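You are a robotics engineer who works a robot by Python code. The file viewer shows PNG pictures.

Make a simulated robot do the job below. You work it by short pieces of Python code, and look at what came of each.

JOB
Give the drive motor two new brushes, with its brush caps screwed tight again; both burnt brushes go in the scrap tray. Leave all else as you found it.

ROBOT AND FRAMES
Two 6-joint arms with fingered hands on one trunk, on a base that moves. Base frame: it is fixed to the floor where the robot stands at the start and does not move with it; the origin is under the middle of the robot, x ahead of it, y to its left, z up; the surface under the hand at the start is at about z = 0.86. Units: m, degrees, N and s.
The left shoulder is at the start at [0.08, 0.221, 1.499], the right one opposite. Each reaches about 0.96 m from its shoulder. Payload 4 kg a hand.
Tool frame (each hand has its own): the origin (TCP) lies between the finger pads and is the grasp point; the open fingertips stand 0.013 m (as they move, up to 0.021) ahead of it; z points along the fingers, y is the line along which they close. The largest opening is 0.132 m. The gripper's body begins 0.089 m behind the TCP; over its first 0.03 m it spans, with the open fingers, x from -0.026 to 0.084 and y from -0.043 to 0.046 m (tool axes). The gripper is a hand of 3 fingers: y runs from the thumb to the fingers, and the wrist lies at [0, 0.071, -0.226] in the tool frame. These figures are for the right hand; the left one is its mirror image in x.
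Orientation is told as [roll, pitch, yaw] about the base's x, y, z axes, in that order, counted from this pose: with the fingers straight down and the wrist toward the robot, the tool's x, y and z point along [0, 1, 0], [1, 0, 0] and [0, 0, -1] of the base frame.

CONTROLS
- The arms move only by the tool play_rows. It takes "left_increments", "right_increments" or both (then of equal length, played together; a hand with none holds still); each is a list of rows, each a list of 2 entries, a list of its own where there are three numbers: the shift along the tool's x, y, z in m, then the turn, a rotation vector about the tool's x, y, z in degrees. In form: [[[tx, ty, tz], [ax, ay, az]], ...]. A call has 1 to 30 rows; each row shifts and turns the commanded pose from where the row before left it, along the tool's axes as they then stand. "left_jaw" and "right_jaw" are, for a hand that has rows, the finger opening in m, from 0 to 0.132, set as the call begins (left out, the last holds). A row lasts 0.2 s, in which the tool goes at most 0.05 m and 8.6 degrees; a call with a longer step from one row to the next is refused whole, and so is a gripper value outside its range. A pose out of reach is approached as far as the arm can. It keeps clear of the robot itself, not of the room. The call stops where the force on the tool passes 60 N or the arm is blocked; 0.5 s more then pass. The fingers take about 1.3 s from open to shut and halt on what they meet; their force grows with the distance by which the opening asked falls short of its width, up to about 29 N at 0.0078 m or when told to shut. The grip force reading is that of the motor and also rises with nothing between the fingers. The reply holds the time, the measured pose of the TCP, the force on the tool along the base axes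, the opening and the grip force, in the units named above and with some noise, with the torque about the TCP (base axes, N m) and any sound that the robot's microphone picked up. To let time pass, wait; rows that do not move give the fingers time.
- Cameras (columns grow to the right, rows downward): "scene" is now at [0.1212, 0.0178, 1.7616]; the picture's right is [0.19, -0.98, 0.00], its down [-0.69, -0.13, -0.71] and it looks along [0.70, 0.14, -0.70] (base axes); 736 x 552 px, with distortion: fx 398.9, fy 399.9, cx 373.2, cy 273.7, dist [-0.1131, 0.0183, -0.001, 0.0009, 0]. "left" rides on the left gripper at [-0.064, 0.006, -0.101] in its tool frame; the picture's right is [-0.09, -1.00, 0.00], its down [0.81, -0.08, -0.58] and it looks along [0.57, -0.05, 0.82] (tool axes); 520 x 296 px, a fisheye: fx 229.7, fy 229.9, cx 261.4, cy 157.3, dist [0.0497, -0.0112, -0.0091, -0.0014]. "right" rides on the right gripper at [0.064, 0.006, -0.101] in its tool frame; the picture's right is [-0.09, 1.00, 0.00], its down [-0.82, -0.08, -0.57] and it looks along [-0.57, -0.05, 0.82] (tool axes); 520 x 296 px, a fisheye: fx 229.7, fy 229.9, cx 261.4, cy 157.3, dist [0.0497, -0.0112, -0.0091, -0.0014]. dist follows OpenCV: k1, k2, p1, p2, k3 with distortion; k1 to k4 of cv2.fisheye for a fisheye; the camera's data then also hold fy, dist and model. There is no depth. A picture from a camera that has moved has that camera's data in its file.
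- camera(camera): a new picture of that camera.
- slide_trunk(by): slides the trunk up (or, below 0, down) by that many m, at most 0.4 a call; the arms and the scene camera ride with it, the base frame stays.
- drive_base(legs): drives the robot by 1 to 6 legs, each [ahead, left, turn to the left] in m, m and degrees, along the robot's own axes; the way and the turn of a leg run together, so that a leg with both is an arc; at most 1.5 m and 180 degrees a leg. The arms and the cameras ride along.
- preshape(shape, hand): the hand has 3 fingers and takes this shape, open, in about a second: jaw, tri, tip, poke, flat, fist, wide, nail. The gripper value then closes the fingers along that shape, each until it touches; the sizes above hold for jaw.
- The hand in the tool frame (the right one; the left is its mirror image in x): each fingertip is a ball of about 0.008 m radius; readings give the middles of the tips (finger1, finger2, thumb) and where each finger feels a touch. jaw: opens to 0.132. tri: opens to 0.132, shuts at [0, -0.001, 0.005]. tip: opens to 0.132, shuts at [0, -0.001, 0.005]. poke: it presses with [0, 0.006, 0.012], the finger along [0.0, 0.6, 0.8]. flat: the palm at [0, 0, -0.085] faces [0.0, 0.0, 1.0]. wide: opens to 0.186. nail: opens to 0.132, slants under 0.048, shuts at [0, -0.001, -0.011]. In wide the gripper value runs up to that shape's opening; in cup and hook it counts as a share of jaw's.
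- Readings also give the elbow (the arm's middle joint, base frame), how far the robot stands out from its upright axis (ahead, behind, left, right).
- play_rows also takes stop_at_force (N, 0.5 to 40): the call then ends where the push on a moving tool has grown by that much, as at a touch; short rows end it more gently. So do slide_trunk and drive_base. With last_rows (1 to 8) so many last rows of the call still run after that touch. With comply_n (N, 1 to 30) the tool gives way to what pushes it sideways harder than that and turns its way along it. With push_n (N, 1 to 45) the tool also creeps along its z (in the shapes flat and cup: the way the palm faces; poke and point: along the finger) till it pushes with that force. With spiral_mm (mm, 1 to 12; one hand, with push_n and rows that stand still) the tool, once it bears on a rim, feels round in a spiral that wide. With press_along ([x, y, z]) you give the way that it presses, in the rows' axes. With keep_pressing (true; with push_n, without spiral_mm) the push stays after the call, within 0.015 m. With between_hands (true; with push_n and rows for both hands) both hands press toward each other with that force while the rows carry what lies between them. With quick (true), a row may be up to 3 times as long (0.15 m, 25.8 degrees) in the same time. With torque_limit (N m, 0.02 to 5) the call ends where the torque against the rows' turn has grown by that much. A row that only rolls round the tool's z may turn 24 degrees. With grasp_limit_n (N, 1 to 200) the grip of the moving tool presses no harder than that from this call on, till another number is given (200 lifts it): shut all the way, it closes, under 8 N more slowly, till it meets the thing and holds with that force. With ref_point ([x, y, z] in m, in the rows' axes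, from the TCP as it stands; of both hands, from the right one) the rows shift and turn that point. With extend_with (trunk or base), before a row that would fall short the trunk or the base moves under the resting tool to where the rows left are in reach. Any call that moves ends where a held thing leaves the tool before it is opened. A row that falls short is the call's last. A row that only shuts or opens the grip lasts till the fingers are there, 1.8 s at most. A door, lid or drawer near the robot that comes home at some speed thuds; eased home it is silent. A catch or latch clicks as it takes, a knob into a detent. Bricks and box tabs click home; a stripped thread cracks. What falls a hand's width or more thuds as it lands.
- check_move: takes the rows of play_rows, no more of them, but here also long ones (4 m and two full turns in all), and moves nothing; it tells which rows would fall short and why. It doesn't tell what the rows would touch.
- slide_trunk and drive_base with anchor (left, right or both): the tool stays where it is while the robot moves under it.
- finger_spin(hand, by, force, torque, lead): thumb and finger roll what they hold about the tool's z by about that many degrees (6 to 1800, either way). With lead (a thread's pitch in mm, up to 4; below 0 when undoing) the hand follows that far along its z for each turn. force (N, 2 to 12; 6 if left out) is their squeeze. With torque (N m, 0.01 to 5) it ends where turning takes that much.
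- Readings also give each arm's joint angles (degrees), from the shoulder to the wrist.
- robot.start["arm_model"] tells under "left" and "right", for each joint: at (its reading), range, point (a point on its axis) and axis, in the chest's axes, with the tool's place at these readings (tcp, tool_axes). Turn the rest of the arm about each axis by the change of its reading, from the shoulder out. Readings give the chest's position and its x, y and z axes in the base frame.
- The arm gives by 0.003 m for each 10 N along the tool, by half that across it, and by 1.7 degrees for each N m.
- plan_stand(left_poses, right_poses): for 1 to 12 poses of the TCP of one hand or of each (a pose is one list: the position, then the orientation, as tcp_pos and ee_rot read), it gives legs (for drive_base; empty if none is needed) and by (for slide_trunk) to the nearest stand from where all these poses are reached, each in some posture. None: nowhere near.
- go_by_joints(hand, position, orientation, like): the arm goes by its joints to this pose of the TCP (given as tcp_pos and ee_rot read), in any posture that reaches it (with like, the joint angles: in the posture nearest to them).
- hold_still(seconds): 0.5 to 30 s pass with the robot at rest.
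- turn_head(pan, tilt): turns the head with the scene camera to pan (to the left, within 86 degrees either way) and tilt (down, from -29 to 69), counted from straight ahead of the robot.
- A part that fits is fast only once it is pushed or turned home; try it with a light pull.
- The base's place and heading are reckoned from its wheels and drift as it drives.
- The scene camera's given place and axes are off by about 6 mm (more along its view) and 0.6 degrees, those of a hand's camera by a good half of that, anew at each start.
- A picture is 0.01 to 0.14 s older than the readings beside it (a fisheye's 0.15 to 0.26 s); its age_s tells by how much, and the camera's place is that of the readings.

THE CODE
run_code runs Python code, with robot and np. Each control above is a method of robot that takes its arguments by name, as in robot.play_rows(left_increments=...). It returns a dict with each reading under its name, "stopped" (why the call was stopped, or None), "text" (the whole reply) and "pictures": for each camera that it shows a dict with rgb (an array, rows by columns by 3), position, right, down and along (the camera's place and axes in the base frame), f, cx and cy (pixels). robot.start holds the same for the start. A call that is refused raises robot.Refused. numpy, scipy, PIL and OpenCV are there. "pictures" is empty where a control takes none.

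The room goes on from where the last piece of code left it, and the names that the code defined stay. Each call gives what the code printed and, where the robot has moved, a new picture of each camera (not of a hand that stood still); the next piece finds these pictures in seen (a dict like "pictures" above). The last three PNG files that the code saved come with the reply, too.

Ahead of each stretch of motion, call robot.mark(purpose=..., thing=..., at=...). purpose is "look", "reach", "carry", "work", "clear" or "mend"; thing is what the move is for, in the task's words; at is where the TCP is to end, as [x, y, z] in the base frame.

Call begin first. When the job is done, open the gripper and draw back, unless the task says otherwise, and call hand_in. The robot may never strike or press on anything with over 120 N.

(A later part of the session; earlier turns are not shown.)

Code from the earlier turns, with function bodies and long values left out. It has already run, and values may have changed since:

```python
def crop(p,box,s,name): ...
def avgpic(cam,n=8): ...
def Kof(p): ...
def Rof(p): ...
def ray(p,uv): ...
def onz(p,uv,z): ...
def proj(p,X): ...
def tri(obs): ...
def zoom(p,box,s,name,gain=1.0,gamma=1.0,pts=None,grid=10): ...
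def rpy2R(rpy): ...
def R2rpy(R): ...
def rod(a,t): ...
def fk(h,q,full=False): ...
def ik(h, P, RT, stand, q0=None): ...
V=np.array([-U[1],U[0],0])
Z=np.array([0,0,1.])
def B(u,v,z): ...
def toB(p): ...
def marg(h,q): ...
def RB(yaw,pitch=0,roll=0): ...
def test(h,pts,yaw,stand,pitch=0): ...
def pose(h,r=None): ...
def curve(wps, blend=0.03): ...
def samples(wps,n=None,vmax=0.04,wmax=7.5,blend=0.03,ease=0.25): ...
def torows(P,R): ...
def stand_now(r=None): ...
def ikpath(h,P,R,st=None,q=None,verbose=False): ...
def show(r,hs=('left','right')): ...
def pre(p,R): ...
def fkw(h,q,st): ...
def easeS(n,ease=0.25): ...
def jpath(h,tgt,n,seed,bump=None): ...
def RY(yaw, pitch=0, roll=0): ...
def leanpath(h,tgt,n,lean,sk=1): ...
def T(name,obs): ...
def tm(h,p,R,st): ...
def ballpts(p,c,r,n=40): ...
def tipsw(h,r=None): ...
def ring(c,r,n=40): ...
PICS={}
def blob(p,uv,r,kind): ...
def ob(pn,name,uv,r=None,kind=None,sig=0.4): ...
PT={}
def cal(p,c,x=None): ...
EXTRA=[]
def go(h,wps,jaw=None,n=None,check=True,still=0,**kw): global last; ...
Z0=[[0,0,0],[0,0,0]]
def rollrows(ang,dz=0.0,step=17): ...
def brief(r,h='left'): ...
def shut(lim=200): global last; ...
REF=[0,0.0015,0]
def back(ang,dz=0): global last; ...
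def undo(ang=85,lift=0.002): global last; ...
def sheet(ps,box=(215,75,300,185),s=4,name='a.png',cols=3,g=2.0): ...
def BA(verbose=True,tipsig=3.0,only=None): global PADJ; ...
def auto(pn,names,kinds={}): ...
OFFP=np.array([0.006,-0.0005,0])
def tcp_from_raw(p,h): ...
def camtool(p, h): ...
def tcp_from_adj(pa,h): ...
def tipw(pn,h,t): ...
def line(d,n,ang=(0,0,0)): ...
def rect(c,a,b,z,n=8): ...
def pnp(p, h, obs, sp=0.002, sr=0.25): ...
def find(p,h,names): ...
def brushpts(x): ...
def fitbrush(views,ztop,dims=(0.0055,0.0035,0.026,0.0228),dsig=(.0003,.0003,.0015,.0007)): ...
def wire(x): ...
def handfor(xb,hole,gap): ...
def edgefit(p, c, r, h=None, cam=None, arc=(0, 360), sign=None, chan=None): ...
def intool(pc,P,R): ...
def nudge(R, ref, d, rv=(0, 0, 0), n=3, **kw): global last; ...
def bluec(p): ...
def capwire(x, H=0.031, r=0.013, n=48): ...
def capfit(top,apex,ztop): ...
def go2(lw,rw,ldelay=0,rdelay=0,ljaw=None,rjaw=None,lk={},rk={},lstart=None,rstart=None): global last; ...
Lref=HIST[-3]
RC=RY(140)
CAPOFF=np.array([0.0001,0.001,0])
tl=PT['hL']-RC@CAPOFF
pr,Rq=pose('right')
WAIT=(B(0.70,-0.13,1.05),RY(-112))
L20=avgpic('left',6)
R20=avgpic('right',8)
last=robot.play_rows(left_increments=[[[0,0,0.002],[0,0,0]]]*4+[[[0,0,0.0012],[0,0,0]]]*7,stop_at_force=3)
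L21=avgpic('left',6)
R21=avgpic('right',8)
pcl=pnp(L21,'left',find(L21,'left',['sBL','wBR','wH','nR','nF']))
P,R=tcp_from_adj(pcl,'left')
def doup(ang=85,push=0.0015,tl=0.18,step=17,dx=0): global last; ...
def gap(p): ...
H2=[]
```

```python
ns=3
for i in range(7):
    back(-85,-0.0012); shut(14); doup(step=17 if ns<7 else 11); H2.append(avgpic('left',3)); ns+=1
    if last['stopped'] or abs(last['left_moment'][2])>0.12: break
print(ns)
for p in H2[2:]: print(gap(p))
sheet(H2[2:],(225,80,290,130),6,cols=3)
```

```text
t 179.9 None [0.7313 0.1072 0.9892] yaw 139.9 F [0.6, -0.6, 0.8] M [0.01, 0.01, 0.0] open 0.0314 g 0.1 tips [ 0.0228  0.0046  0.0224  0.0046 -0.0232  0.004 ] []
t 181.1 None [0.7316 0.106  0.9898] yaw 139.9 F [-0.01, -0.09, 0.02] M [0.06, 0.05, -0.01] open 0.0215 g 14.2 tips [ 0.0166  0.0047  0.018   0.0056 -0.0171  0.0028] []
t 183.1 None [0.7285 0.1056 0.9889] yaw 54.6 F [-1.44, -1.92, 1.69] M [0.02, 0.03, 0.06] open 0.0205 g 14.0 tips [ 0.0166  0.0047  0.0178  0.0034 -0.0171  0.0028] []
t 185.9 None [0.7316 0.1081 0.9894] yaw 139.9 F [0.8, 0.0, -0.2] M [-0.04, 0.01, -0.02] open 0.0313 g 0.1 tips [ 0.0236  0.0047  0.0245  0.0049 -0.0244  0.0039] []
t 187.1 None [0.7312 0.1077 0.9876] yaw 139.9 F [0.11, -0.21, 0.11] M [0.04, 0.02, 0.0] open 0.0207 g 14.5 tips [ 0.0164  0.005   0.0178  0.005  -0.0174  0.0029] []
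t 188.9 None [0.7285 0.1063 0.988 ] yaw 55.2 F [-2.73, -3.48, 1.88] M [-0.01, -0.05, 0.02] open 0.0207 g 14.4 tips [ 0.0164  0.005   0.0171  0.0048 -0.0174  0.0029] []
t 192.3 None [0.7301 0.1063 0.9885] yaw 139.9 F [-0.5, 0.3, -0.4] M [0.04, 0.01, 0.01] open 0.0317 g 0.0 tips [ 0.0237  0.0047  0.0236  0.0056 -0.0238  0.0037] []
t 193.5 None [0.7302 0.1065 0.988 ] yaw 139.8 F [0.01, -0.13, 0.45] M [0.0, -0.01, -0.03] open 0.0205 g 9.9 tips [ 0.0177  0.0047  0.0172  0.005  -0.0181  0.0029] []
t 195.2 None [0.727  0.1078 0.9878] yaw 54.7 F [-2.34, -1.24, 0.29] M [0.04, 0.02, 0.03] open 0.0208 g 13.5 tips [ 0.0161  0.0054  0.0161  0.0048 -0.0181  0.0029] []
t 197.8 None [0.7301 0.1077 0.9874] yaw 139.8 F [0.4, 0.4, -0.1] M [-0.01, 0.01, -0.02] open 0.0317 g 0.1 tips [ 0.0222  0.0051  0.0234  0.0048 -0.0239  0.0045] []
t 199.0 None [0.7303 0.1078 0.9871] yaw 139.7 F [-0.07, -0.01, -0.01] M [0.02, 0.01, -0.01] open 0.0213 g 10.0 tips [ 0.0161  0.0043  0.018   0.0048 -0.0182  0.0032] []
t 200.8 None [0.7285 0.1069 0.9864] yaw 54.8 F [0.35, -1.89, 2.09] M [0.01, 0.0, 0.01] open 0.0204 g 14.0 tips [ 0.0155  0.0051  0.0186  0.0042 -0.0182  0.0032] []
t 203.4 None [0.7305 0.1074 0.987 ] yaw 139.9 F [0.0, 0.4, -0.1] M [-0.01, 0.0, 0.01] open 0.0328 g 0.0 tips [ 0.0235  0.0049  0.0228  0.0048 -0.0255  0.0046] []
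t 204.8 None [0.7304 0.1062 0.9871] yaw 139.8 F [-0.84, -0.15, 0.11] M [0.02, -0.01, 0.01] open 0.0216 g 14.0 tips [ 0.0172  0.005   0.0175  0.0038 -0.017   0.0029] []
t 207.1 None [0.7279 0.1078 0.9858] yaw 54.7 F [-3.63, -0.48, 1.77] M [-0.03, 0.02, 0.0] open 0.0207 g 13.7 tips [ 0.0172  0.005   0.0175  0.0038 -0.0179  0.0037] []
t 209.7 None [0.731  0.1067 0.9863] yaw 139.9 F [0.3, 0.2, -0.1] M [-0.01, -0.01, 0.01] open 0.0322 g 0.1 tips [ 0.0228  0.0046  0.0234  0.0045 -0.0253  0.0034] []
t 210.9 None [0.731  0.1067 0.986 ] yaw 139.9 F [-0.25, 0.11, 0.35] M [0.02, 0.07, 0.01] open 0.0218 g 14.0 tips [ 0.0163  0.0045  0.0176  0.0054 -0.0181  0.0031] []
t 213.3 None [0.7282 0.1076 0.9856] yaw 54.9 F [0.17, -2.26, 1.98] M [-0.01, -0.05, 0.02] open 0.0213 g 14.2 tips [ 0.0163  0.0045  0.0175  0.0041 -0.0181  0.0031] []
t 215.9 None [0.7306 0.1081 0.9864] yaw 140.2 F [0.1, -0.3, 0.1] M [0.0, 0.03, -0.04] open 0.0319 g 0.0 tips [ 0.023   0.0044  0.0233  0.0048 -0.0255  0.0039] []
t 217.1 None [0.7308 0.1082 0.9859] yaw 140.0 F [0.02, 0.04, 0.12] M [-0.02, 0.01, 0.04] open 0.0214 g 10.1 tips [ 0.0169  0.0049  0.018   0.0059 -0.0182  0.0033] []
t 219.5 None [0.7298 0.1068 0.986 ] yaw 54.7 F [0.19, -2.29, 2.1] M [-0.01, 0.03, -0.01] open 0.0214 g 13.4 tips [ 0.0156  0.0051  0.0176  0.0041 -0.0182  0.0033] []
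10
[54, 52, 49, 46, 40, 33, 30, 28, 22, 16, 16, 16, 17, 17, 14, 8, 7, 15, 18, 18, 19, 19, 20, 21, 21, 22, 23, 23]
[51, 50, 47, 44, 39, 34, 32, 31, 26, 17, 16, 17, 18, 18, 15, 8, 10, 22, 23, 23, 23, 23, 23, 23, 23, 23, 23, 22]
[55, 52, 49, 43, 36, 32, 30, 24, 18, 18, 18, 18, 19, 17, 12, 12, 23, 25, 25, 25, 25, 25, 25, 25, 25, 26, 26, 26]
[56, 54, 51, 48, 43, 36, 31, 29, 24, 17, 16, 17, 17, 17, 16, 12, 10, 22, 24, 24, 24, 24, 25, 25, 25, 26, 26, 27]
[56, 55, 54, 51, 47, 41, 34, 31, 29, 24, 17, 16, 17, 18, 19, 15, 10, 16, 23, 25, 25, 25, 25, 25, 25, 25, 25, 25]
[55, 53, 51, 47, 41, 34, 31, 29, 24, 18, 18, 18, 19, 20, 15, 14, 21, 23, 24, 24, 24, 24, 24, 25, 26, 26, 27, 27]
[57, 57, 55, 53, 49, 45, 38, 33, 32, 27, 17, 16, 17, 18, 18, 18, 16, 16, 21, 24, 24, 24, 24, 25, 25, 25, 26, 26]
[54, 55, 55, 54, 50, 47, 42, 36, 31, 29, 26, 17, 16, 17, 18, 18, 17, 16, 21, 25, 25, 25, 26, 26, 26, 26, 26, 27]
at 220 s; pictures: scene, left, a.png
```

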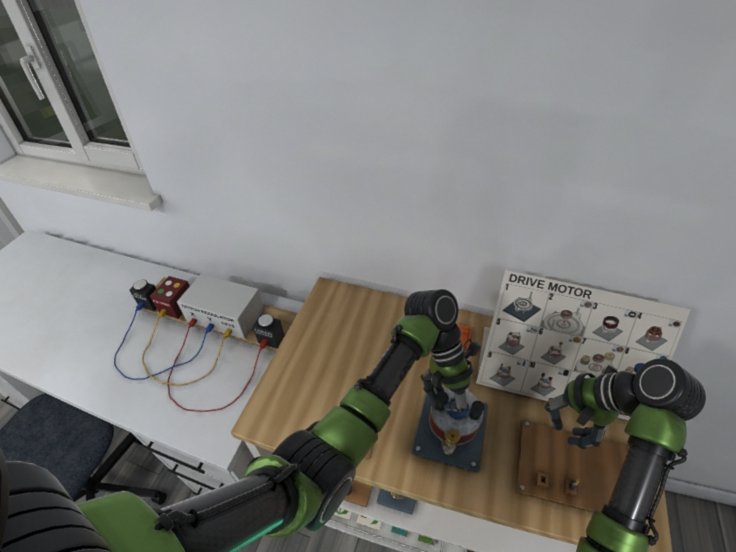

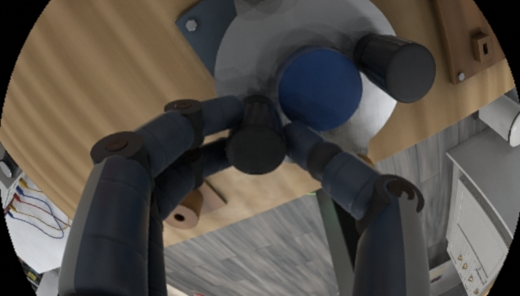

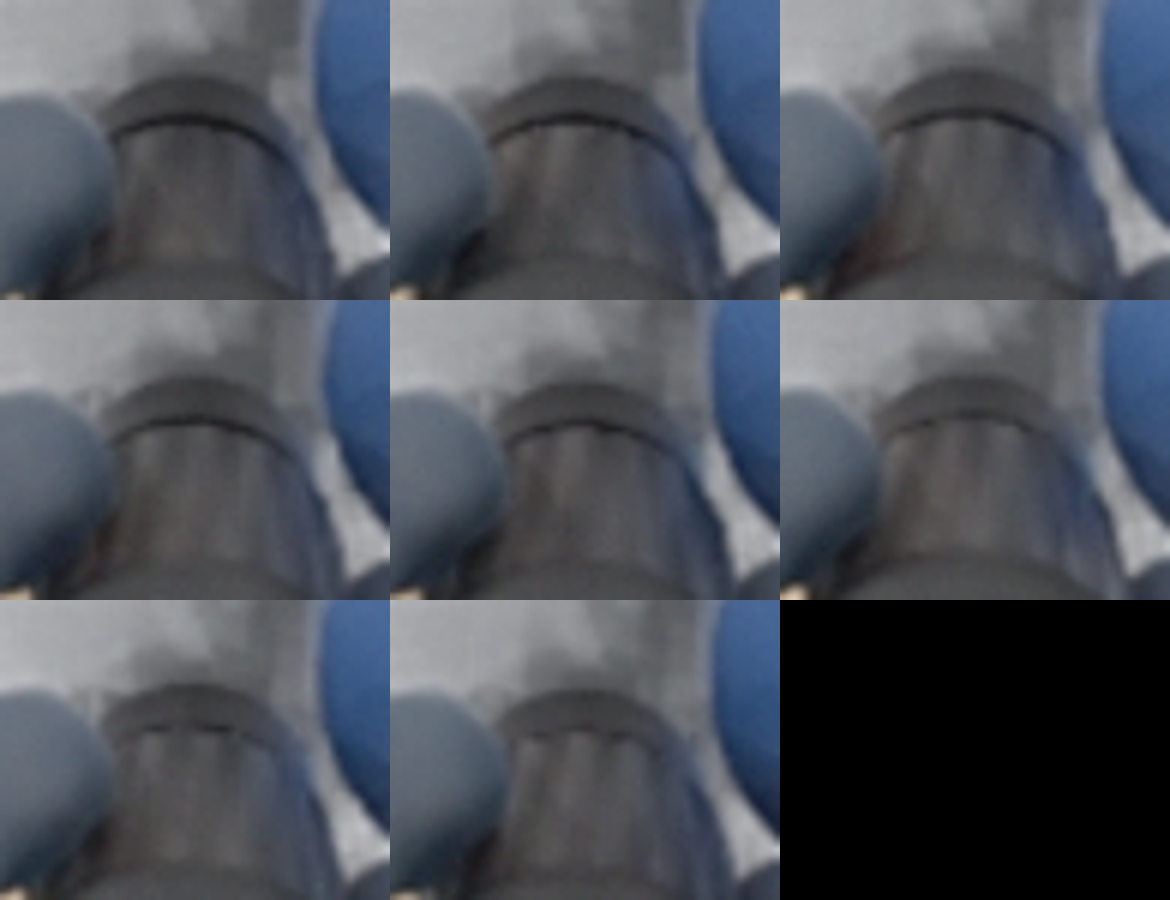

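```python
back(-85,-0.0018); shut(20); doup(step=7,tl=0.2); H2.append(avgpic('left',3)); ns+=1
print([l for l in last['text'].split('\n') if not l.startswith(('right'))])
sheet(H2[-2:],(225,80,290,130),8,cols=3)
```

```text
t 222.1 None [0.7304 0.1069 0.9861] yaw 140.0 F [0.3, 0.5, 0.0] M [-0.01, -0.01, 0.0] open 0.0314 g 0.0 tips [ 0.0237  0.0055  0.0231  0.0044 -0.0239  0.0044] []
t 223.7 None [0.7304 0.1071 0.9857] yaw 139.8 F [-0.03, -0.02, 0.03] M [0.0, 0.01, 0.02] open 0.0199 g 16.5 tips [ 0.0175  0.0046  0.0177  0.004  -0.0173  0.0032] []
t 227.8 None [0.7285 0.1072 0.986 ] yaw 55.2 F [-1.59, -2.9, 1.71] M [0.05, -0.01, 0.17] open 0.0196 g 19.5 tips [ 0.0163  0.0053  0.0173  0.0043 -0.0173  0.0032] []
['clock: 227.8', 'left_tcp_pos: [0.6929, 0.2491, 0.986]', 'left_ee_rot: [-0.1, 0.4, 66.6]', 'left_force: [-1.8, -3.5, 1.8]', 'left_mean force: [-1.59, -2.9, 1.71]', 'left_moment: [0.05, -0.01, 0.17]', 'left_opening: 0.0196', 'left_grasp_force: 19.5', 'left_shape: tip', 'left_fingertips: [[-0.0122, 0.0163, 0.0053], [0.0123, 0.0173, 0.0043], [0.0001, -0.0173, 0.0032]]', 'left_touch: [[-0.0083, 0.0114, 0.0055], [0.0082, 0.0137, 0.0036], [0.0009, -0.0117, 0.0036]]', 'left_joint angles: [-22.7, 29.5, 0.0, 70.4, 40.7, -109.5, 81.8]', 'left_elbow: [0.3785, 0.3432, 1.1886]', "left joints allow a turn about the tool's z of: [10.0, -90.0]", 'trunk travel left (down, up): [-0.751, 0.089]', 'robot x, y, heading: [0.1525, 0.1234, 18.1]', 'stands out: [0.664, 0.29, 0.313, 0.405]', 'chest position: [0.1554, 0.1237, 1.4981]', 'chest axes: [[0.9498, 0.3128, -0.0021], [-0.3128, 0.9498, 0.0012], [0.0024, -0.0005, 1.0]]', 'head pan, tilt: [11.0, 44.3]']
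at 228 s; pictures: scene, a.png
```

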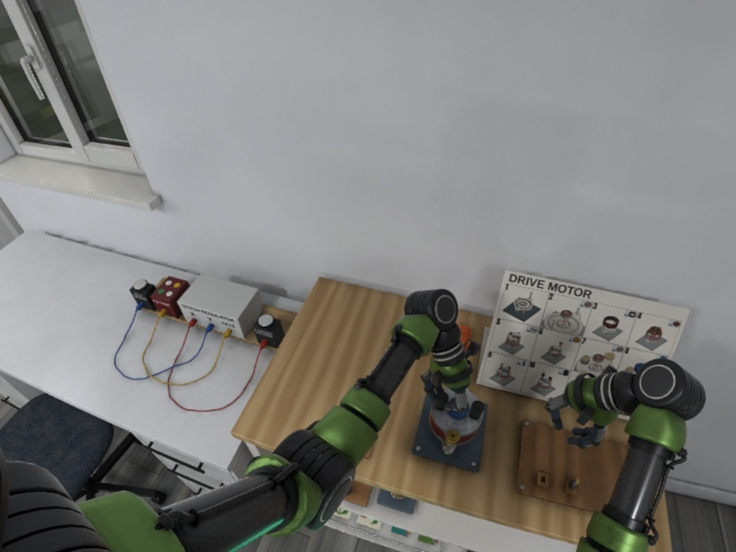

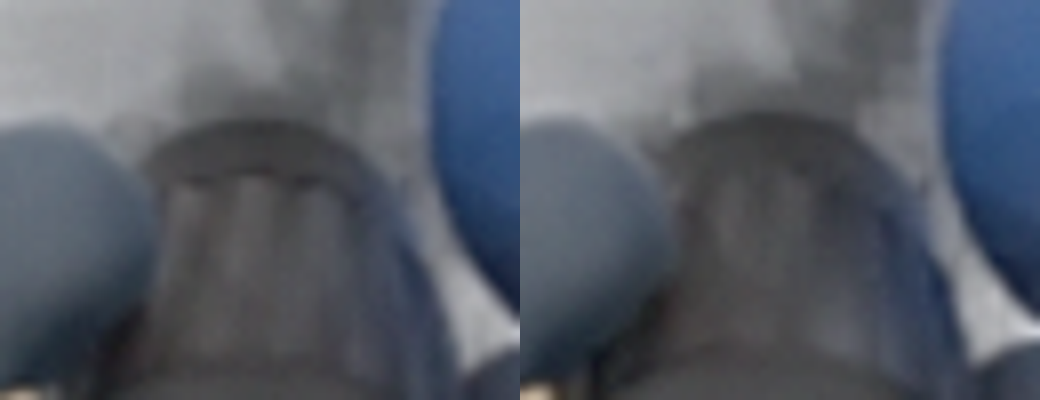

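```python
last=robot.play_rows(left_increments=[[[0,0,0],[0,0,1.5]]]*5+[Z0]*2,ref_point=REF,torque_limit=0.12); brief(last)
print([l for l in last['text'].split('\n') if not l.startswith(('right'))])
H2.append(avgpic('left',3)); sheet(H2[-2:],(215,80,300,180),8,cols=3,g=3)
```

```text
t 229.5 stopped in row 6 (left hand): the torque grew by the amount asked; the commanded pose is now the measured one [0.7282 0.1071 0.9861] yaw 48.9 F [-1.3, -2.3, 0.8] M [-0.01, -0.01, 0.27] open 0.0196 g 19.5 tips [ 0.0163  0.0053  0.0173  0.0043 -0.0173  0.0032] []
['clock: 229.5', 'left_tcp_pos: [0.6927, 0.2489, 0.9861]', 'left_ee_rot: [0.0, 0.2, 60.3]', 'left_force: [-1.3, -2.3, 0.8]', 'left_moment: [-0.01, -0.01, 0.27]', 'left_opening: 0.0196', 'left_grasp_force: 19.5', 'left_shape: tip', 'left_fingertips: [[-0.0122, 0.0163, 0.0053], [0.0123, 0.0173, 0.0043], [0.0001, -0.0173, 0.0032]]', 'left_touch: [[-0.0082, 0.0121, 0.0053], [0.009, 0.0132, 0.0037], [0.0003, -0.0106, 0.0028]]', 'left_joint angles: [-23.1, 30.8, 0.0, 68.4, 39.6, -112.8, 76.6]', 'left_elbow: [0.3806, 0.3372, 1.1963]', "left joints allow a turn about the tool's z of: [0.0, -100.0]", 'trunk travel left (down, up): [-0.751, 0.089]', 'robot x, y, heading: [0.1525, 0.1235, 18.1]', 'stands out: [0.67, 0.29, 0.313, 0.405]', 'chest position: [0.1555, 0.1252, 1.4994]', 'chest axes: [[0.9498, 0.313, -0.0025], [-0.313, 0.9498, 0.0009], [0.0027, -0.0001, 1.0]]', 'head pan, tilt: [11.0, 44.3]', 'stopped in row 6 (left hand): the torque grew by the amount asked; the commanded pose is now the measured one']
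at 230 s; pictures: scene, left, a.png
```

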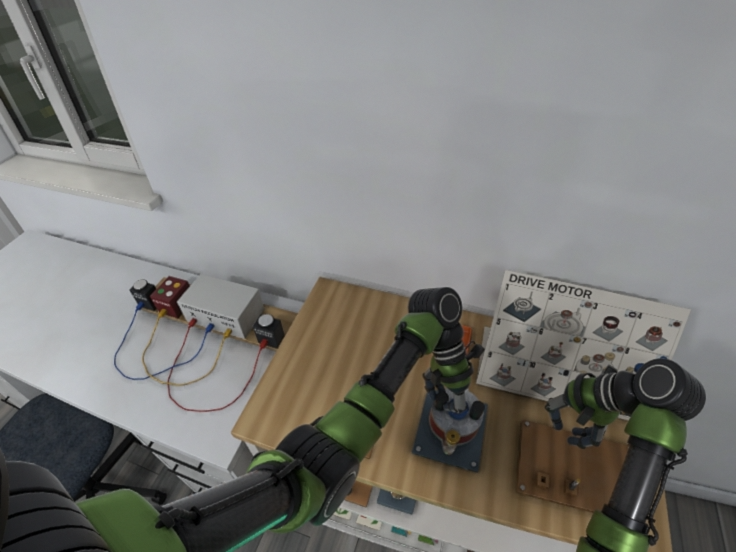

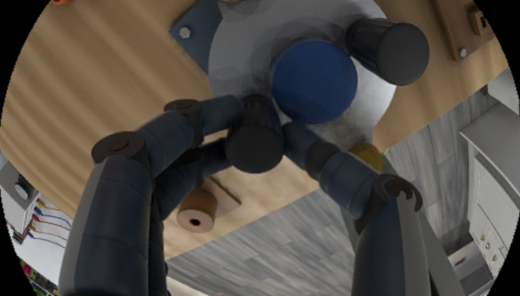

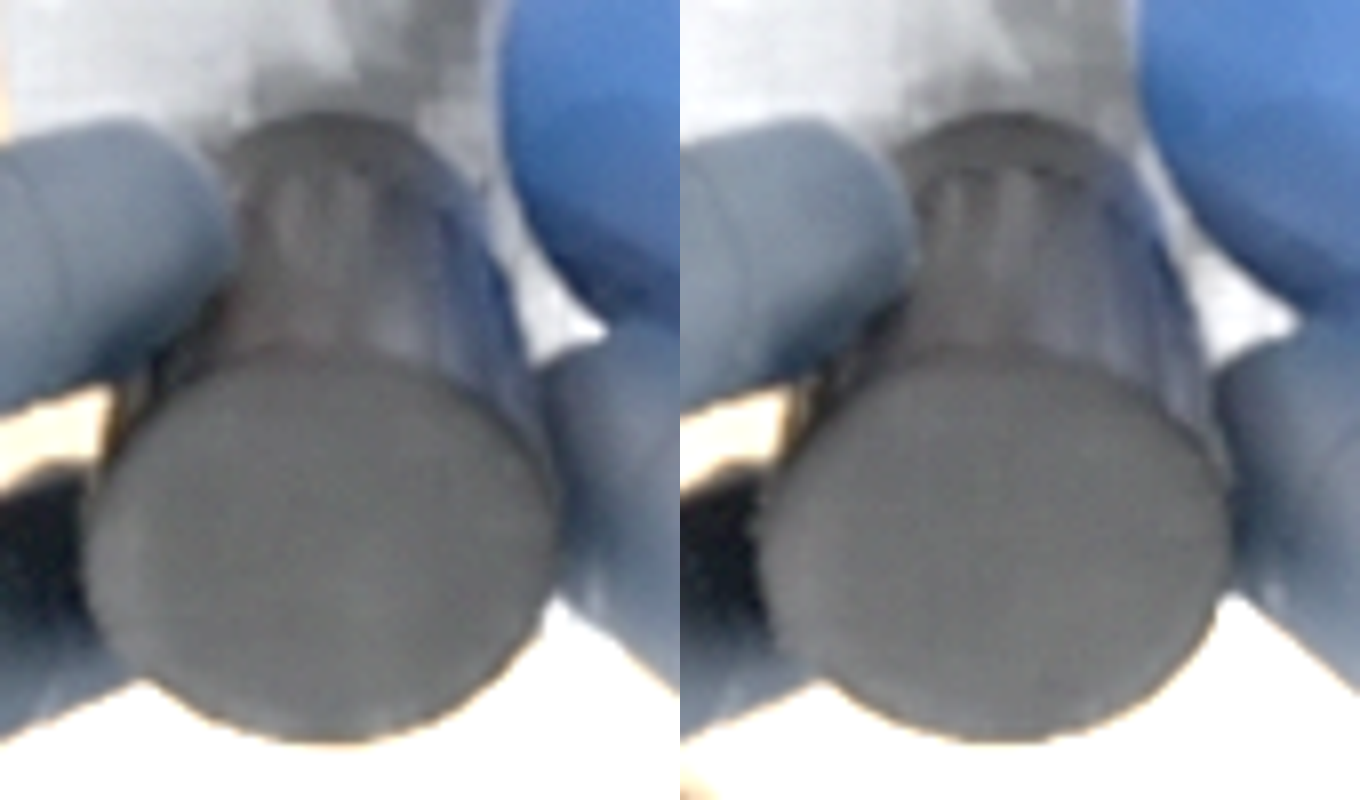

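```python
p0,Rq=pose('left'); dcap=PT['capR']-PT['hL']; dcap[2]=0
R50=RY(50); tg=p0+dcap; tg[2]=p0[2]+0.0012
robot.mark(purpose='reach',thing='brush cap',at=tg.tolist())
P,R=samples([(p0,Rq),(p0+Z*0.034,RY(54),0.015),(tg+Z*0.033,RY(54),0.015),(tg,R50)],vmax=0.018,ease=0.2)
rows=[Z0]+torows(P,R); print(np.array([toB(p) for p in P]).round(3).tolist()); t=robot.check_move(left_increments=rows)['text']; print(t)
if 'every row is in reach' in t:
    last=robot.play_rows(left_increments=rows,left_jaw=0.038); brief(last)
    L22=avgpic('left',5); sheet([H2[-1],L22],(200,70,320,190),6,g=2.5)
```

```text
[[0.728, 0.107, 0.986], [0.728, 0.107, 0.99], [0.728, 0.107, 1.003], [0.728, 0.102, 1.017], [0.729, 0.086, 1.02], [0.729, 0.07, 1.02], [0.729, 0.053, 1.02], [0.729, 0.037, 1.018], [0.73, 0.031, 1.004], [0.73, 0.031, 0.991], [0.73, 0.031, 0.987]]
every row is in reach
left fingertips at the last pose, as now bent (base frame): [[0.727, 0.183, 0.982], [0.707, 0.195, 0.983], [0.701, 0.16, 0.984]]
t 232.9 None [0.729  0.0308 0.9868] yaw 49.9 F [0.3, 0.4, 0.0] M [-0.01, -0.01, 0.0] open 0.0382 g 0.1 tips [ 0.0266  0.0052  0.027   0.0044 -0.0278  0.0038] []
at 233 s; pictures: scene, left, a.png
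```

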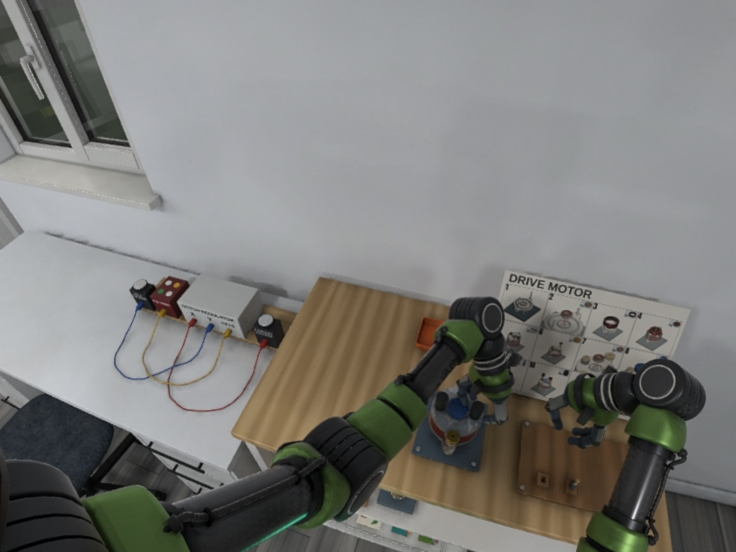

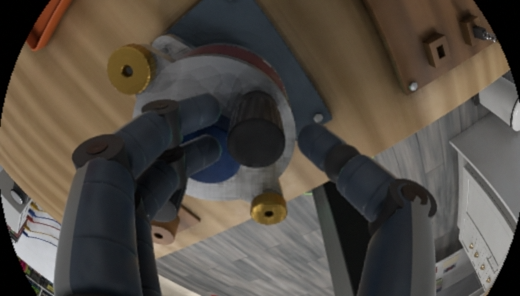

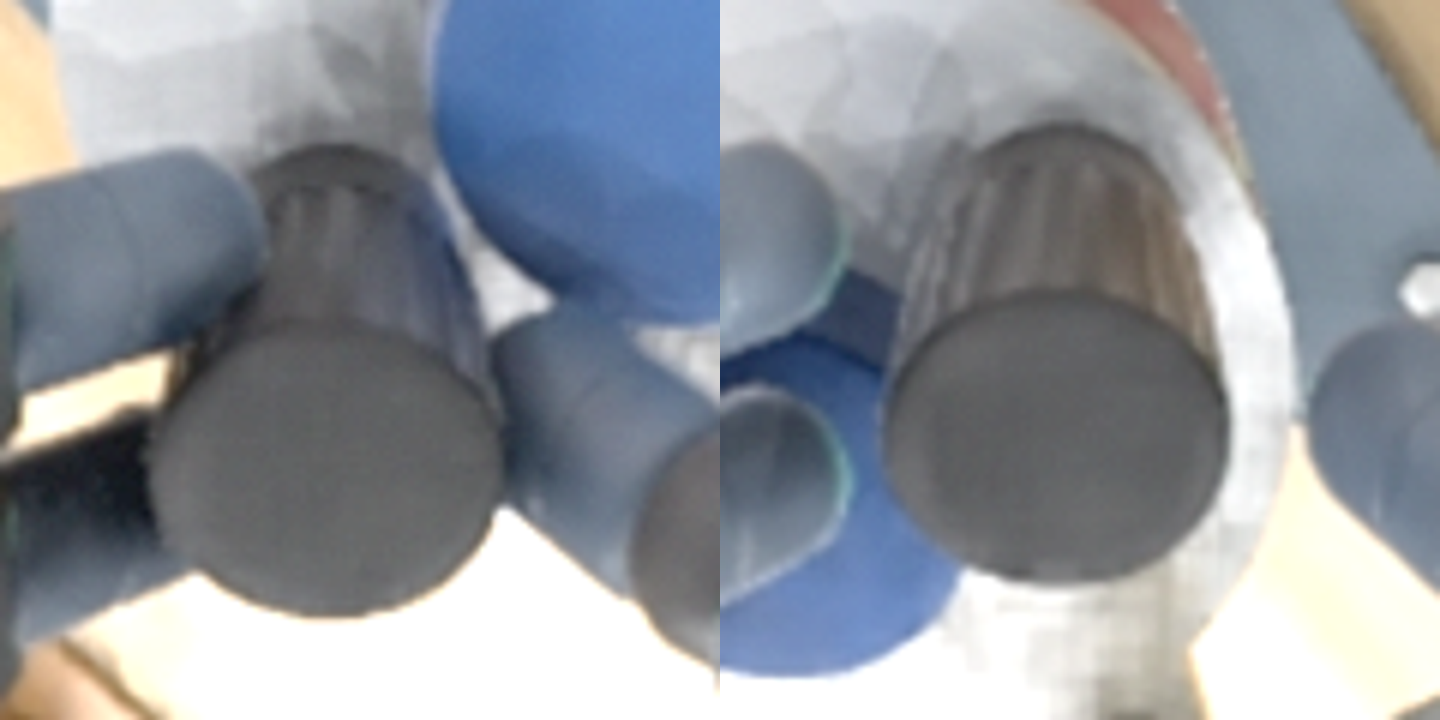

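```python
robot.mark(purpose='work',thing='brush cap',at=pose('left')[0].tolist())
last=robot.play_rows(left_increments=[[[-0.001,0,0],[0,0,0]],Z0,Z0],left_jaw=0.0,grasp_limit_n=20); brief(last)
rows=[[[0,0,0],[0,0,-a]] for a in (3,4,5,6,9,14,17,17,10)]
last=robot.play_rows(left_increments=rows+[Z0]*2,ref_point=REF,torque_limit=0.22); brief(last)
H3=[avgpic('left',3)]
```

```text
t 234.7 None [0.7298 0.0304 0.9852] yaw 49.5 F [0.1, 0.35, -0.24] M [0.06, 0.0, -0.02] open 0.0186 g 14.1 tips [ 0.0159  0.0049  0.0167  0.0051 -0.0183  0.0045] []
t 237.3 None [0.7327 0.0319 0.9873] yaw 134.7 F [0.84, 2.68, 0.48] M [0.03, 0.05, 0.01] open 0.0194 g 20.4 tips [ 0.0159  0.0049  0.0167  0.0051 -0.0179  0.0028] []
at 237 s; pictures: scene, left
```

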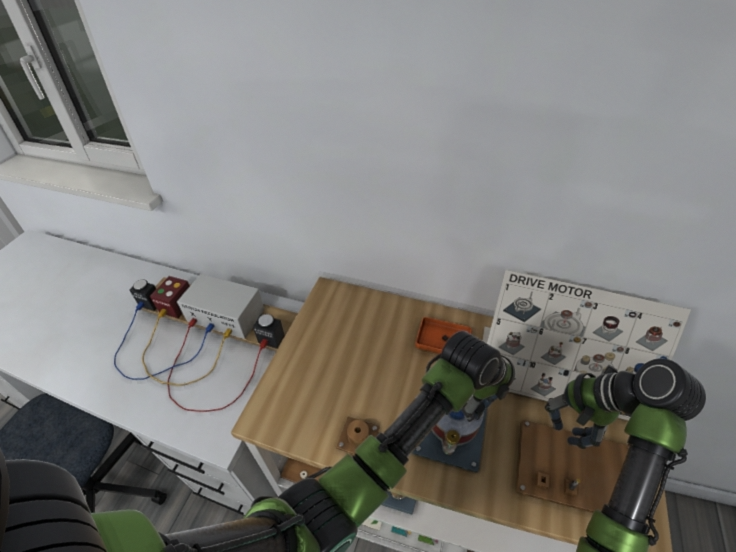

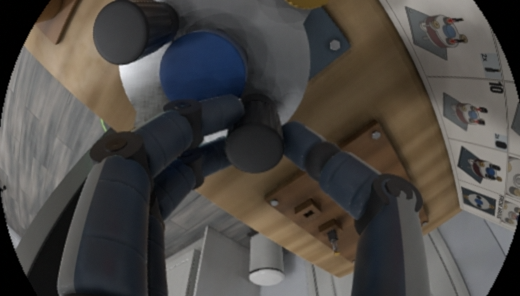

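```python
print(robot.check_move(left_increments=rollrows(97)+rollrows(-100))['text'])
P,R=pose('left'); print([round(tm('left',toB(P),RY(y),stand_now())) for y in (30,38,45,135,138)])
tot=85; dzb=0; a=97
for i in range(11):
    lift=0.0003 if tot<650 else 0.002
    back(a,dzb); shut(20); undo(100,lift); tot+=100; a=100; dzb=lift-0.0003; H3.append(avgpic('left',2))
    if last['stopped'] or (lift>0.001 and last['left_mean force'][2]>-1.0): break
print(tot)
sheet(H3,(225,80,290,130),5,cols=4)
```

```text
every row is in reach
left fingertips at the last pose, as now bent (base frame): [[0.704, 0.193, 0.982], [0.691, 0.173, 0.982], [0.726, 0.166, 0.984]]
[2, 5, 8, 10, 7]
t 240.1 None [0.7308 0.0306 0.9861] yaw 37.7 F [0.2, -0.5, 0.1] M [-0.04, -0.01, 0.01] open 0.0312 g 0.0 tips [ 0.023   0.0051  0.0224  0.0043 -0.0236  0.0046] []
t 241.3 None [0.7311 0.0304 0.986 ] yaw 37.7 F [0.34, 0.26, 0.17] M [-0.01, 0.01, -0.05] open 0.0188 g 14.7 tips [ 0.0161  0.0052  0.017   0.0051 -0.0183  0.0032] []
t 243.3 None [0.7325 0.0323 0.9849] yaw 137.9 F [1.7, 5.33, -0.2] M [0.0, 0.04, -0.02] open 0.0187 g 20.1 tips [ 0.0152  0.0055  0.017   0.0051 -0.017   0.0038] []
t 247.2 None [0.7308 0.0314 0.9869] yaw 37.6 F [0.3, -0.2, -0.5] M [0.0, 0.01, 0.0] open 0.0287 g 0.0 tips [ 0.0239  0.0049  0.0229  0.0066 -0.0241  0.0051] []
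t 248.8 None [0.7293 0.0303 0.987 ] yaw 37.7 F [-0.34, -0.29, -0.02] M [0.01, 0.0, -0.02] open 0.0173 g 15.1 tips [ 0.0154  0.005   0.0184  0.0054 -0.0166  0.0041] []
t 250.7 None [0.7342 0.0316 0.9877] yaw 137.9 F [-0.39, 3.22, -2.28] M [0.06, 0.05, -0.06] open 0.0168 g 19.6 tips [ 0.0154  0.005   0.0175  0.0058 -0.0166  0.0041] []
t 253.6 None [0.7298 0.0311 0.9879] yaw 37.5 F [-0.6, 0.2, -0.6] M [-0.02, 0.03, -0.01] open 0.0312 g 0.0 tips [ 0.0239  0.0049  0.0241  0.0048 -0.0259  0.0045] []
t 254.8 None [0.7293 0.0305 0.9879] yaw 37.7 F [-0.28, -0.16, 0.17] M [0.01, -0.01, -0.06] open 0.0188 g 14.1 tips [ 0.0159  0.0049  0.0173  0.0043 -0.0179  0.0038] []
t 256.8 None [0.7332 0.0317 0.9877] yaw 137.9 F [-0.86, 3.57, 0.15] M [0.05, 0.07, -0.09] open 0.0174 g 20.0 tips [ 0.0159  0.0049  0.0183  0.0049 -0.0167  0.0038] []
t 259.9 None [0.7294 0.0305 0.989 ] yaw 37.6 F [0.1, -0.9, -0.5] M [0.01, 0.02, -0.03] open 0.0322 g 0.0 tips [ 0.0243  0.0043  0.0239  0.0049 -0.0237  0.0044] []
t 261.1 None [0.7297 0.0293 0.9892] yaw 37.8 F [0.18, -0.22, 0.41] M [0.05, 0.02, -0.01] open 0.0204 g 20.2 tips [ 0.0153  0.0057  0.0181  0.0051 -0.0177  0.0031] []
t 263.1 None [0.7334 0.0328 0.9895] yaw 137.6 F [0.03, 3.0, -0.07] M [-0.01, 0.06, 0.0] open 0.0206 g 20.2 tips [ 0.015   0.0034  0.0181  0.0051 -0.0167  0.0036] []
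t 265.8 None [0.7303 0.0311 0.9891] yaw 37.6 F [0.1, 0.5, 0.6] M [-0.01, 0.03, -0.02] open 0.0309 g 0.0 tips [ 0.023   0.0048  0.0236  0.0046 -0.0234  0.0046] []
t 267.0 None [0.7302 0.0311 0.9886] yaw 37.7 F [0.22, 0.0, 0.09] M [0.06, -0.02, 0.01] open 0.0201 g 18.2 tips [ 0.0158  0.0047  0.0178  0.0053 -0.0182  0.0031] []
t 269.0 None [0.7329 0.0326 0.9891] yaw 137.9 F [-0.25, 3.54, 0.3] M [0.02, 0.07, -0.03] open 0.0201 g 19.4 tips [ 0.0148  0.0045  0.0178  0.0053 -0.0173  0.0029] []
t 272.5 None [0.7295 0.0307 0.9891] yaw 37.8 F [-0.2, 0.3, -0.4] M [-0.02, 0.0, 0.02] open 0.0303 g 0.1 tips [ 0.0231  0.0048  0.0227  0.0048 -0.0244  0.0038] []
t 273.9 None [0.7287 0.0304 0.9879] yaw 37.5 F [0.03, -0.36, 0.12] M [0.04, 0.0, -0.03] open 0.0199 g 19.9 tips [ 0.0164  0.0054  0.0175  0.0043 -0.0174  0.0031] []
t 275.8 None [0.7324 0.0322 0.9887] yaw 137.9 F [0.88, 3.65, -0.05] M [0.03, 0.03, -0.02] open 0.0198 g 20.0 tips [ 0.0155  0.0047  0.0175  0.0043 -0.0174  0.0031] []
t 278.8 None [0.7298 0.0303 0.9902] yaw 37.4 F [-0.1, 0.8, -1.3] M [-0.03, 0.0, -0.02] open 0.0317 g 0.0 tips [ 0.0228  0.0051  0.0224  0.0053 -0.0241  0.0041] []
t 280.0 None [0.7302 0.0299 0.9898] yaw 37.7 F [0.05, 0.23, 0.05] M [0.02, 0.0, -0.03] open 0.0206 g 14.9 tips [ 0.0162  0.0048  0.018   0.0057 -0.0173  0.0028] []
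t 282.1 None [0.733  0.0306 0.9905] yaw 137.8 F [0.95, 4.56, -1.57] M [0.04, 0.05, -0.02] open 0.0191 g 20.4 tips [ 0.0153  0.0049  0.018   0.0057 -0.0172  0.0036] []
t 285.7 None [0.7304 0.0308 0.9896] yaw 37.6 F [-1.3, 0.8, 0.7] M [-0.05, 0.01, -0.02] open 0.0322 g 0.1 tips [ 0.0228  0.0054  0.0233  0.005  -0.024   0.0026] []
t 286.9 None [0.7309 0.0309 0.9894] yaw 37.7 F [-0.04, 0.23, -0.02] M [0.01, -0.03, -0.05] open 0.022 g 12.7 tips [ 0.0166  0.0057  0.0167  0.0047 -0.0189  0.0032] []
t 288.9 None [0.7323 0.0309 0.9924] yaw 138.0 F [-1.09, 3.51, -0.21] M [0.03, 0.02, -0.04] open 0.021 g 20.1 tips [ 0.0148  0.0042  0.0167  0.0047 -0.0172  0.002 ] []
885
at 289 s; pictures: scene, left, a.png
```

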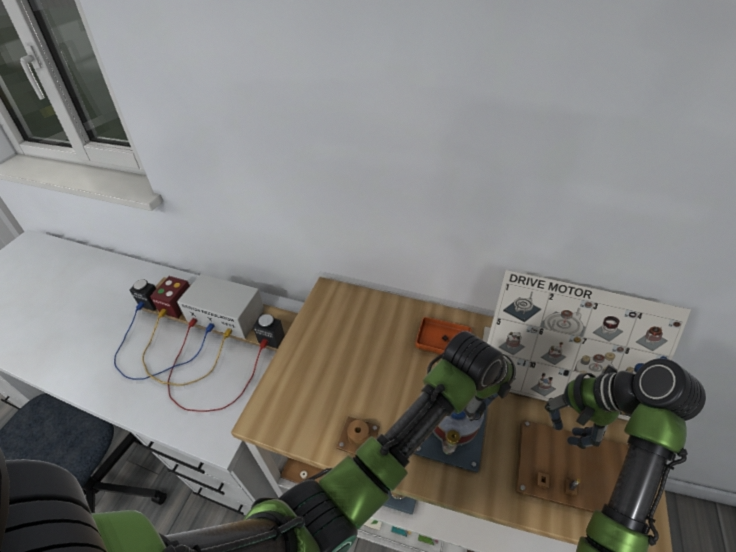

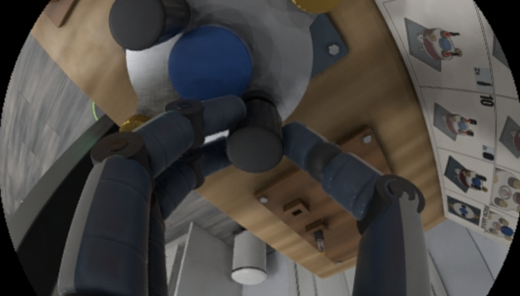

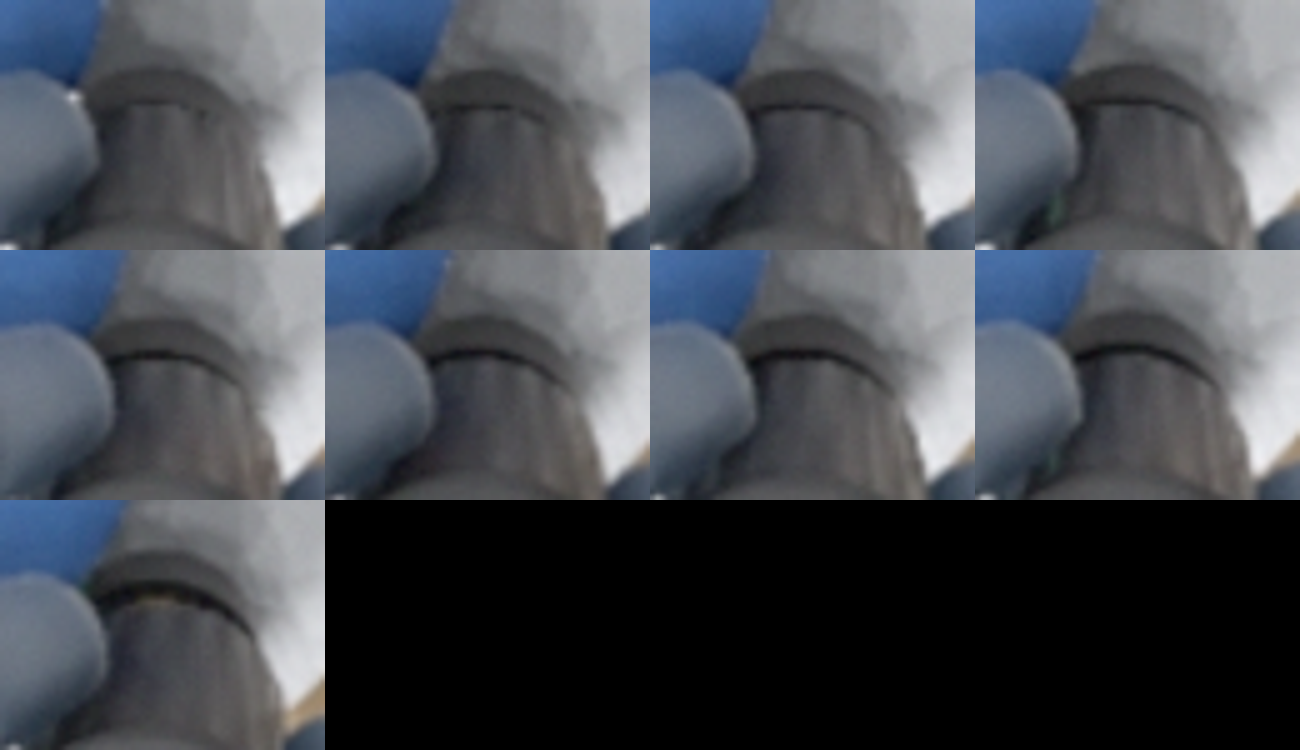

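```python
Lref2=H3[-2]; P,R=pose('left')
PARK2=(B(0.67,0.22,1.05),RY(118))
robot.mark(purpose='carry',thing='brush cap',at=PARK2[0].tolist())
d0=R.T@np.array([-0.0003,0.001,0.002])
last=robot.play_rows(left_increments=[[d0.tolist(),[0,0,0]]]+[[[0,0,-0.004],[0,0,0]]]*3,stop_at_force=7); brief(last)
if last['stopped'] is None:
    p0,Rq=pose('left'); hR=np.r_[PT['capR'][:2],PT['hL'][2]]; PT['hR']=hR; dR=np.r_[hR[:2],PT['dL'][2]]
    Rg=RY(-100); tg=dR-Rg@OFFP; tg[2]=1.008
    go2([(np.r_[p0[:2],1.055],Rq,0.02),PARK2],[(np.r_[tg[:2],1.045]-V*0.01,RY(-102),0.03),(tg,Rg)],rdelay=6,lk=dict(vmax=0.028,ease=0.25),rk=dict(vmax=0.025,ease=0.3))
    R23=avgpic('right',8); L23=avgpic('left',8); st23=last
    pc=cal(R23,'right')
    zoom(R23,(190,60,340,190),8,'a.png',1.8,0.7,pts=np.vstack([proj(pc,ring(hR,0.0105)),proj(pc,ring(dR,0.004,20)),proj(pc,ring(PT['blue'],0.0215,80))]))
```

```text
t 290.2 None [0.7328 0.0314 1.0058] yaw 137.8 F [0.7, -0.9, 0.3] M [0.01, -0.02, 0.03] open 0.0207 g 14.5 tips [ 0.0148  0.0042  0.0167  0.0047 -0.0181  0.0032] []
rows 17 min gap 0.167 [0.17, 0.17, 0.17, 0.17, 0.19, 0.21, 0.24, 0.26, 0.27, 0.28, 0.28, 0.27, 0.25, 0.23, 0.21, 0.2, 0.2, 0.2]
t 295.0 stopped None
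left B [0.6708 0.2206 1.051 ] rpyB [ -0.1  -0.1 118.1] F [1.0, 0.5, 0.1] M [0.01, 0.0, -0.04] open 0.0206 grip 13.9 q [-12.2, 9.0, 0.0, 112.0, 32.5, -95.2, 134.1]
right B [0.7242 0.0321 1.0098] rpyB [   0.    -0.3 -100. ] F [-0.7, 0.3, -0.3] M [0.0, 0.02, -0.02] open 0.0168 grip 0.0 q [-3.9, 10.8, 0.0, 102.1, 36.9, -95.2, 120.0]
at 295 s; pictures: scene, right, left, a.png
```

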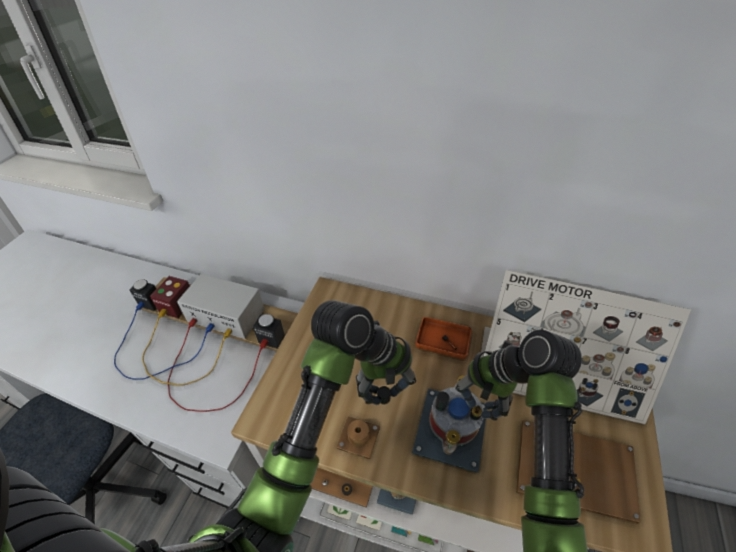

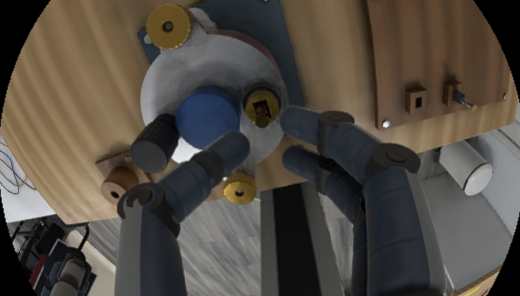

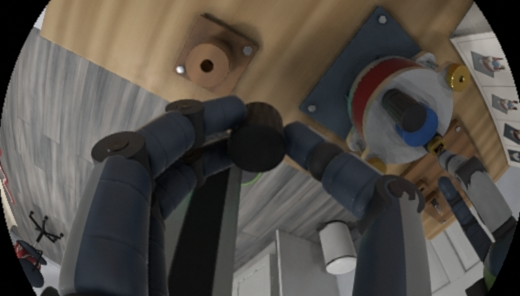

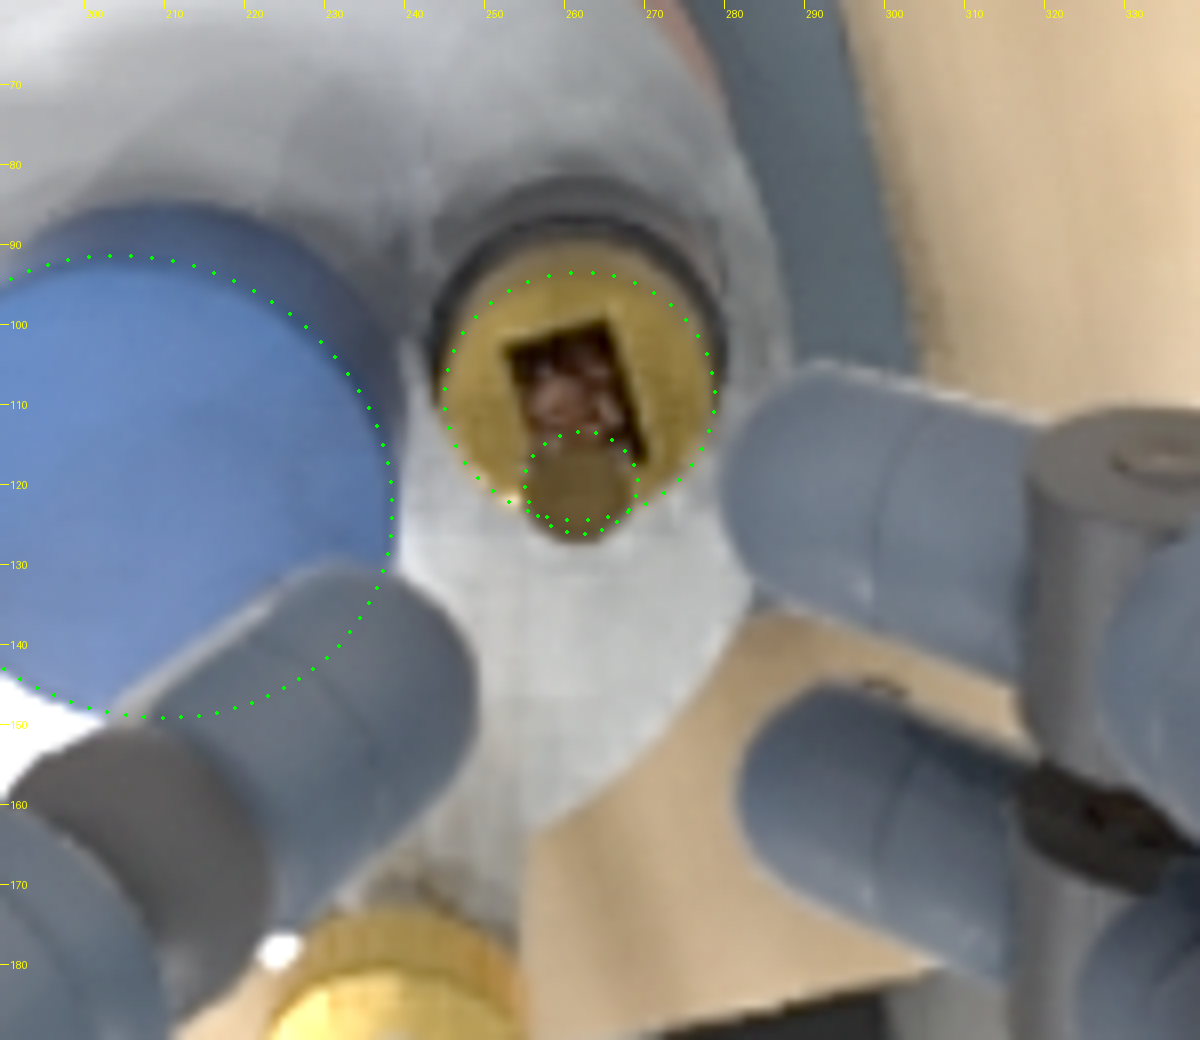

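```python
PICS['R23']=(R23,'right',1); PICS['L23']=(L23,'left',1)
auto('R23',['bFL','nR','nF','b2']); auto('L23',['sBL','sFL','wBR','wH'])
ob('R23','hR',(261.6,109.2));ob('R23','dR',(261.8,120.8),sig=.3);ob('R23','blue',(207.5,121.2),sig=.8); ob('R16','x',(0,0)) if False else None
PT['dR']=dR
EXTRA[:]=[lambda X:(X['hL']-X['capL'])[:2]/0.0003,lambda X:(X['hR']-X['capR'])[:2]/0.0003,lambda X:np.array([X['hR'][2]-X['hL'][2],X['dR'][2]-X['dL'][2]])/0.0002]
BA(only=['hL','hR','dR','capR','capL','blue','b2'])
P,R=tcp_from_adj(PADJ['R23'],'right'); print('tcp vis',toB(P),R2rpy(R),'disc in tool',R.T@(PT['dR']-P),'holder',R.T@(PT['hR']-P))
st=stand_now()
for pt in (-10,-15,-20,-25,-30):
  print(pt,[[round(tm('right',p,RY(yw,pt),st)) for p in ((0.945,0.15,0.98),(0.955,0.15,0.92),(0.96,0.165,0.918))] for yw in (-105,-120,-135)])
zoom(L23,(400,105,480,185),12,'a.png',1.8,0.7,grid=5,pts=proj(PADJ['L23'],np.vstack([ring(PT['hR'],0.0105),rect(PT['hR'],0.006,0.004,PT['hR'][2],3),ring(PT['capL'],0.013)])))
```

```text
R23 bFL [386.7 124. ] [-1.   0.1]
R23 nR [167.7  25.9] [-2.9  0.6]
R23 nF [239.1 192.5] [0.1 1.2]
R23 b2 [475.  107.9] [-1.  -0.1]
L23 sBL [382.1  17.6] [0.1 1.5]
L23 sFL [311.6 107.1] [-0.2  1. ]
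L23 wBR [247.3  49.2] [-0.   1.1]
L23 wH [206.4  64. ] [0.4 0.9]
scene [ 2.  -0.8  4.6] [-0.07 -0.07 -0.37]
left [ 1.3  3.5 10.2] [-0.07  0.14  0.24]
right [-2.5 -0.1  2.3] [-0.05  0.23 -0.05]
drift [-0.0033 -0.0031  0.0007] rms 0.5099624384233343
b2 [ 0.6624 -0.2006  0.9228] [0.8 0.7 1.4]
blue [0.7301 0.07   0.9703] [0.7 0.7 1.3]
capL [0.7287 0.1082 0.9936] [0.6 0.6 1.3]
capR [0.7302 0.0321 0.9938] [0.6 0.6 1.2]
dR [0.7297 0.0322 0.9891] [0.7 0.6 1.2]
hL [0.7288 0.1082 0.9741] [0.6 0.6 1.2]
hR [0.7303 0.032  0.9741] [0.6 0.6 1.2]
{'S0': [-0.1, -0.1, 0.0], 'R0': [-0.0, -0.1, -0.5], 'L0': [0.1, 0.4, -0.2], 'R1': [-0.7, 0.5, -0.2], 'L1': [0.9, -0.3, -0.3], 'S2': [0.1, 0.0, -0.0], 'R2': [0.0, 1.1, -0.1], 'L2': [-0.3, 1.0, -0.0], 'L3': [-0.8, -0.8, 0.7], 'L6': [-0.1, -0.7, -0.2], 'R6': [-0.0, -0.3, 0.4], 'S6': [-0.0, 0.1, 0.0], 'R7': [0.4, -0.5, 0.8], 'R12': [0.1, -0.3, -0.3], 'R23': [0.0, -0.4, -0.1], 'L23': [0.4, 0.6, 0.1]}
res S6 hL [ 0.1 -1.3]
tips [-0.3 -0.5 -0.2  0.2  0.1  0.2 -0.  -0.9 -0.2 -0.2 -0.3  0.7]
tcp vis [0.7236 0.0324 1.0075] [ -0.0944  -0.3597 -88.5555] disc in tool [ 0.006  -0.001   0.0184] holder [ 0.0067 -0.001   0.0334]
-10 [[22, -16, -24], [29, -8, -16], [27, -2, -11]]
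-15 [[31, -6, -14], [36, 5, -7], [27, 14, -2]]
-20 [[37, 9, -5], [41, 18, 5], [28, 22, 13]]
-25 [[42, 20, 9], [44, 24, 16], [29, 27, 19]]
-30 [[45, 25, 18], [47, 28, 21], [31, 29, 23]]
at 295 s; pictures: a.png
```

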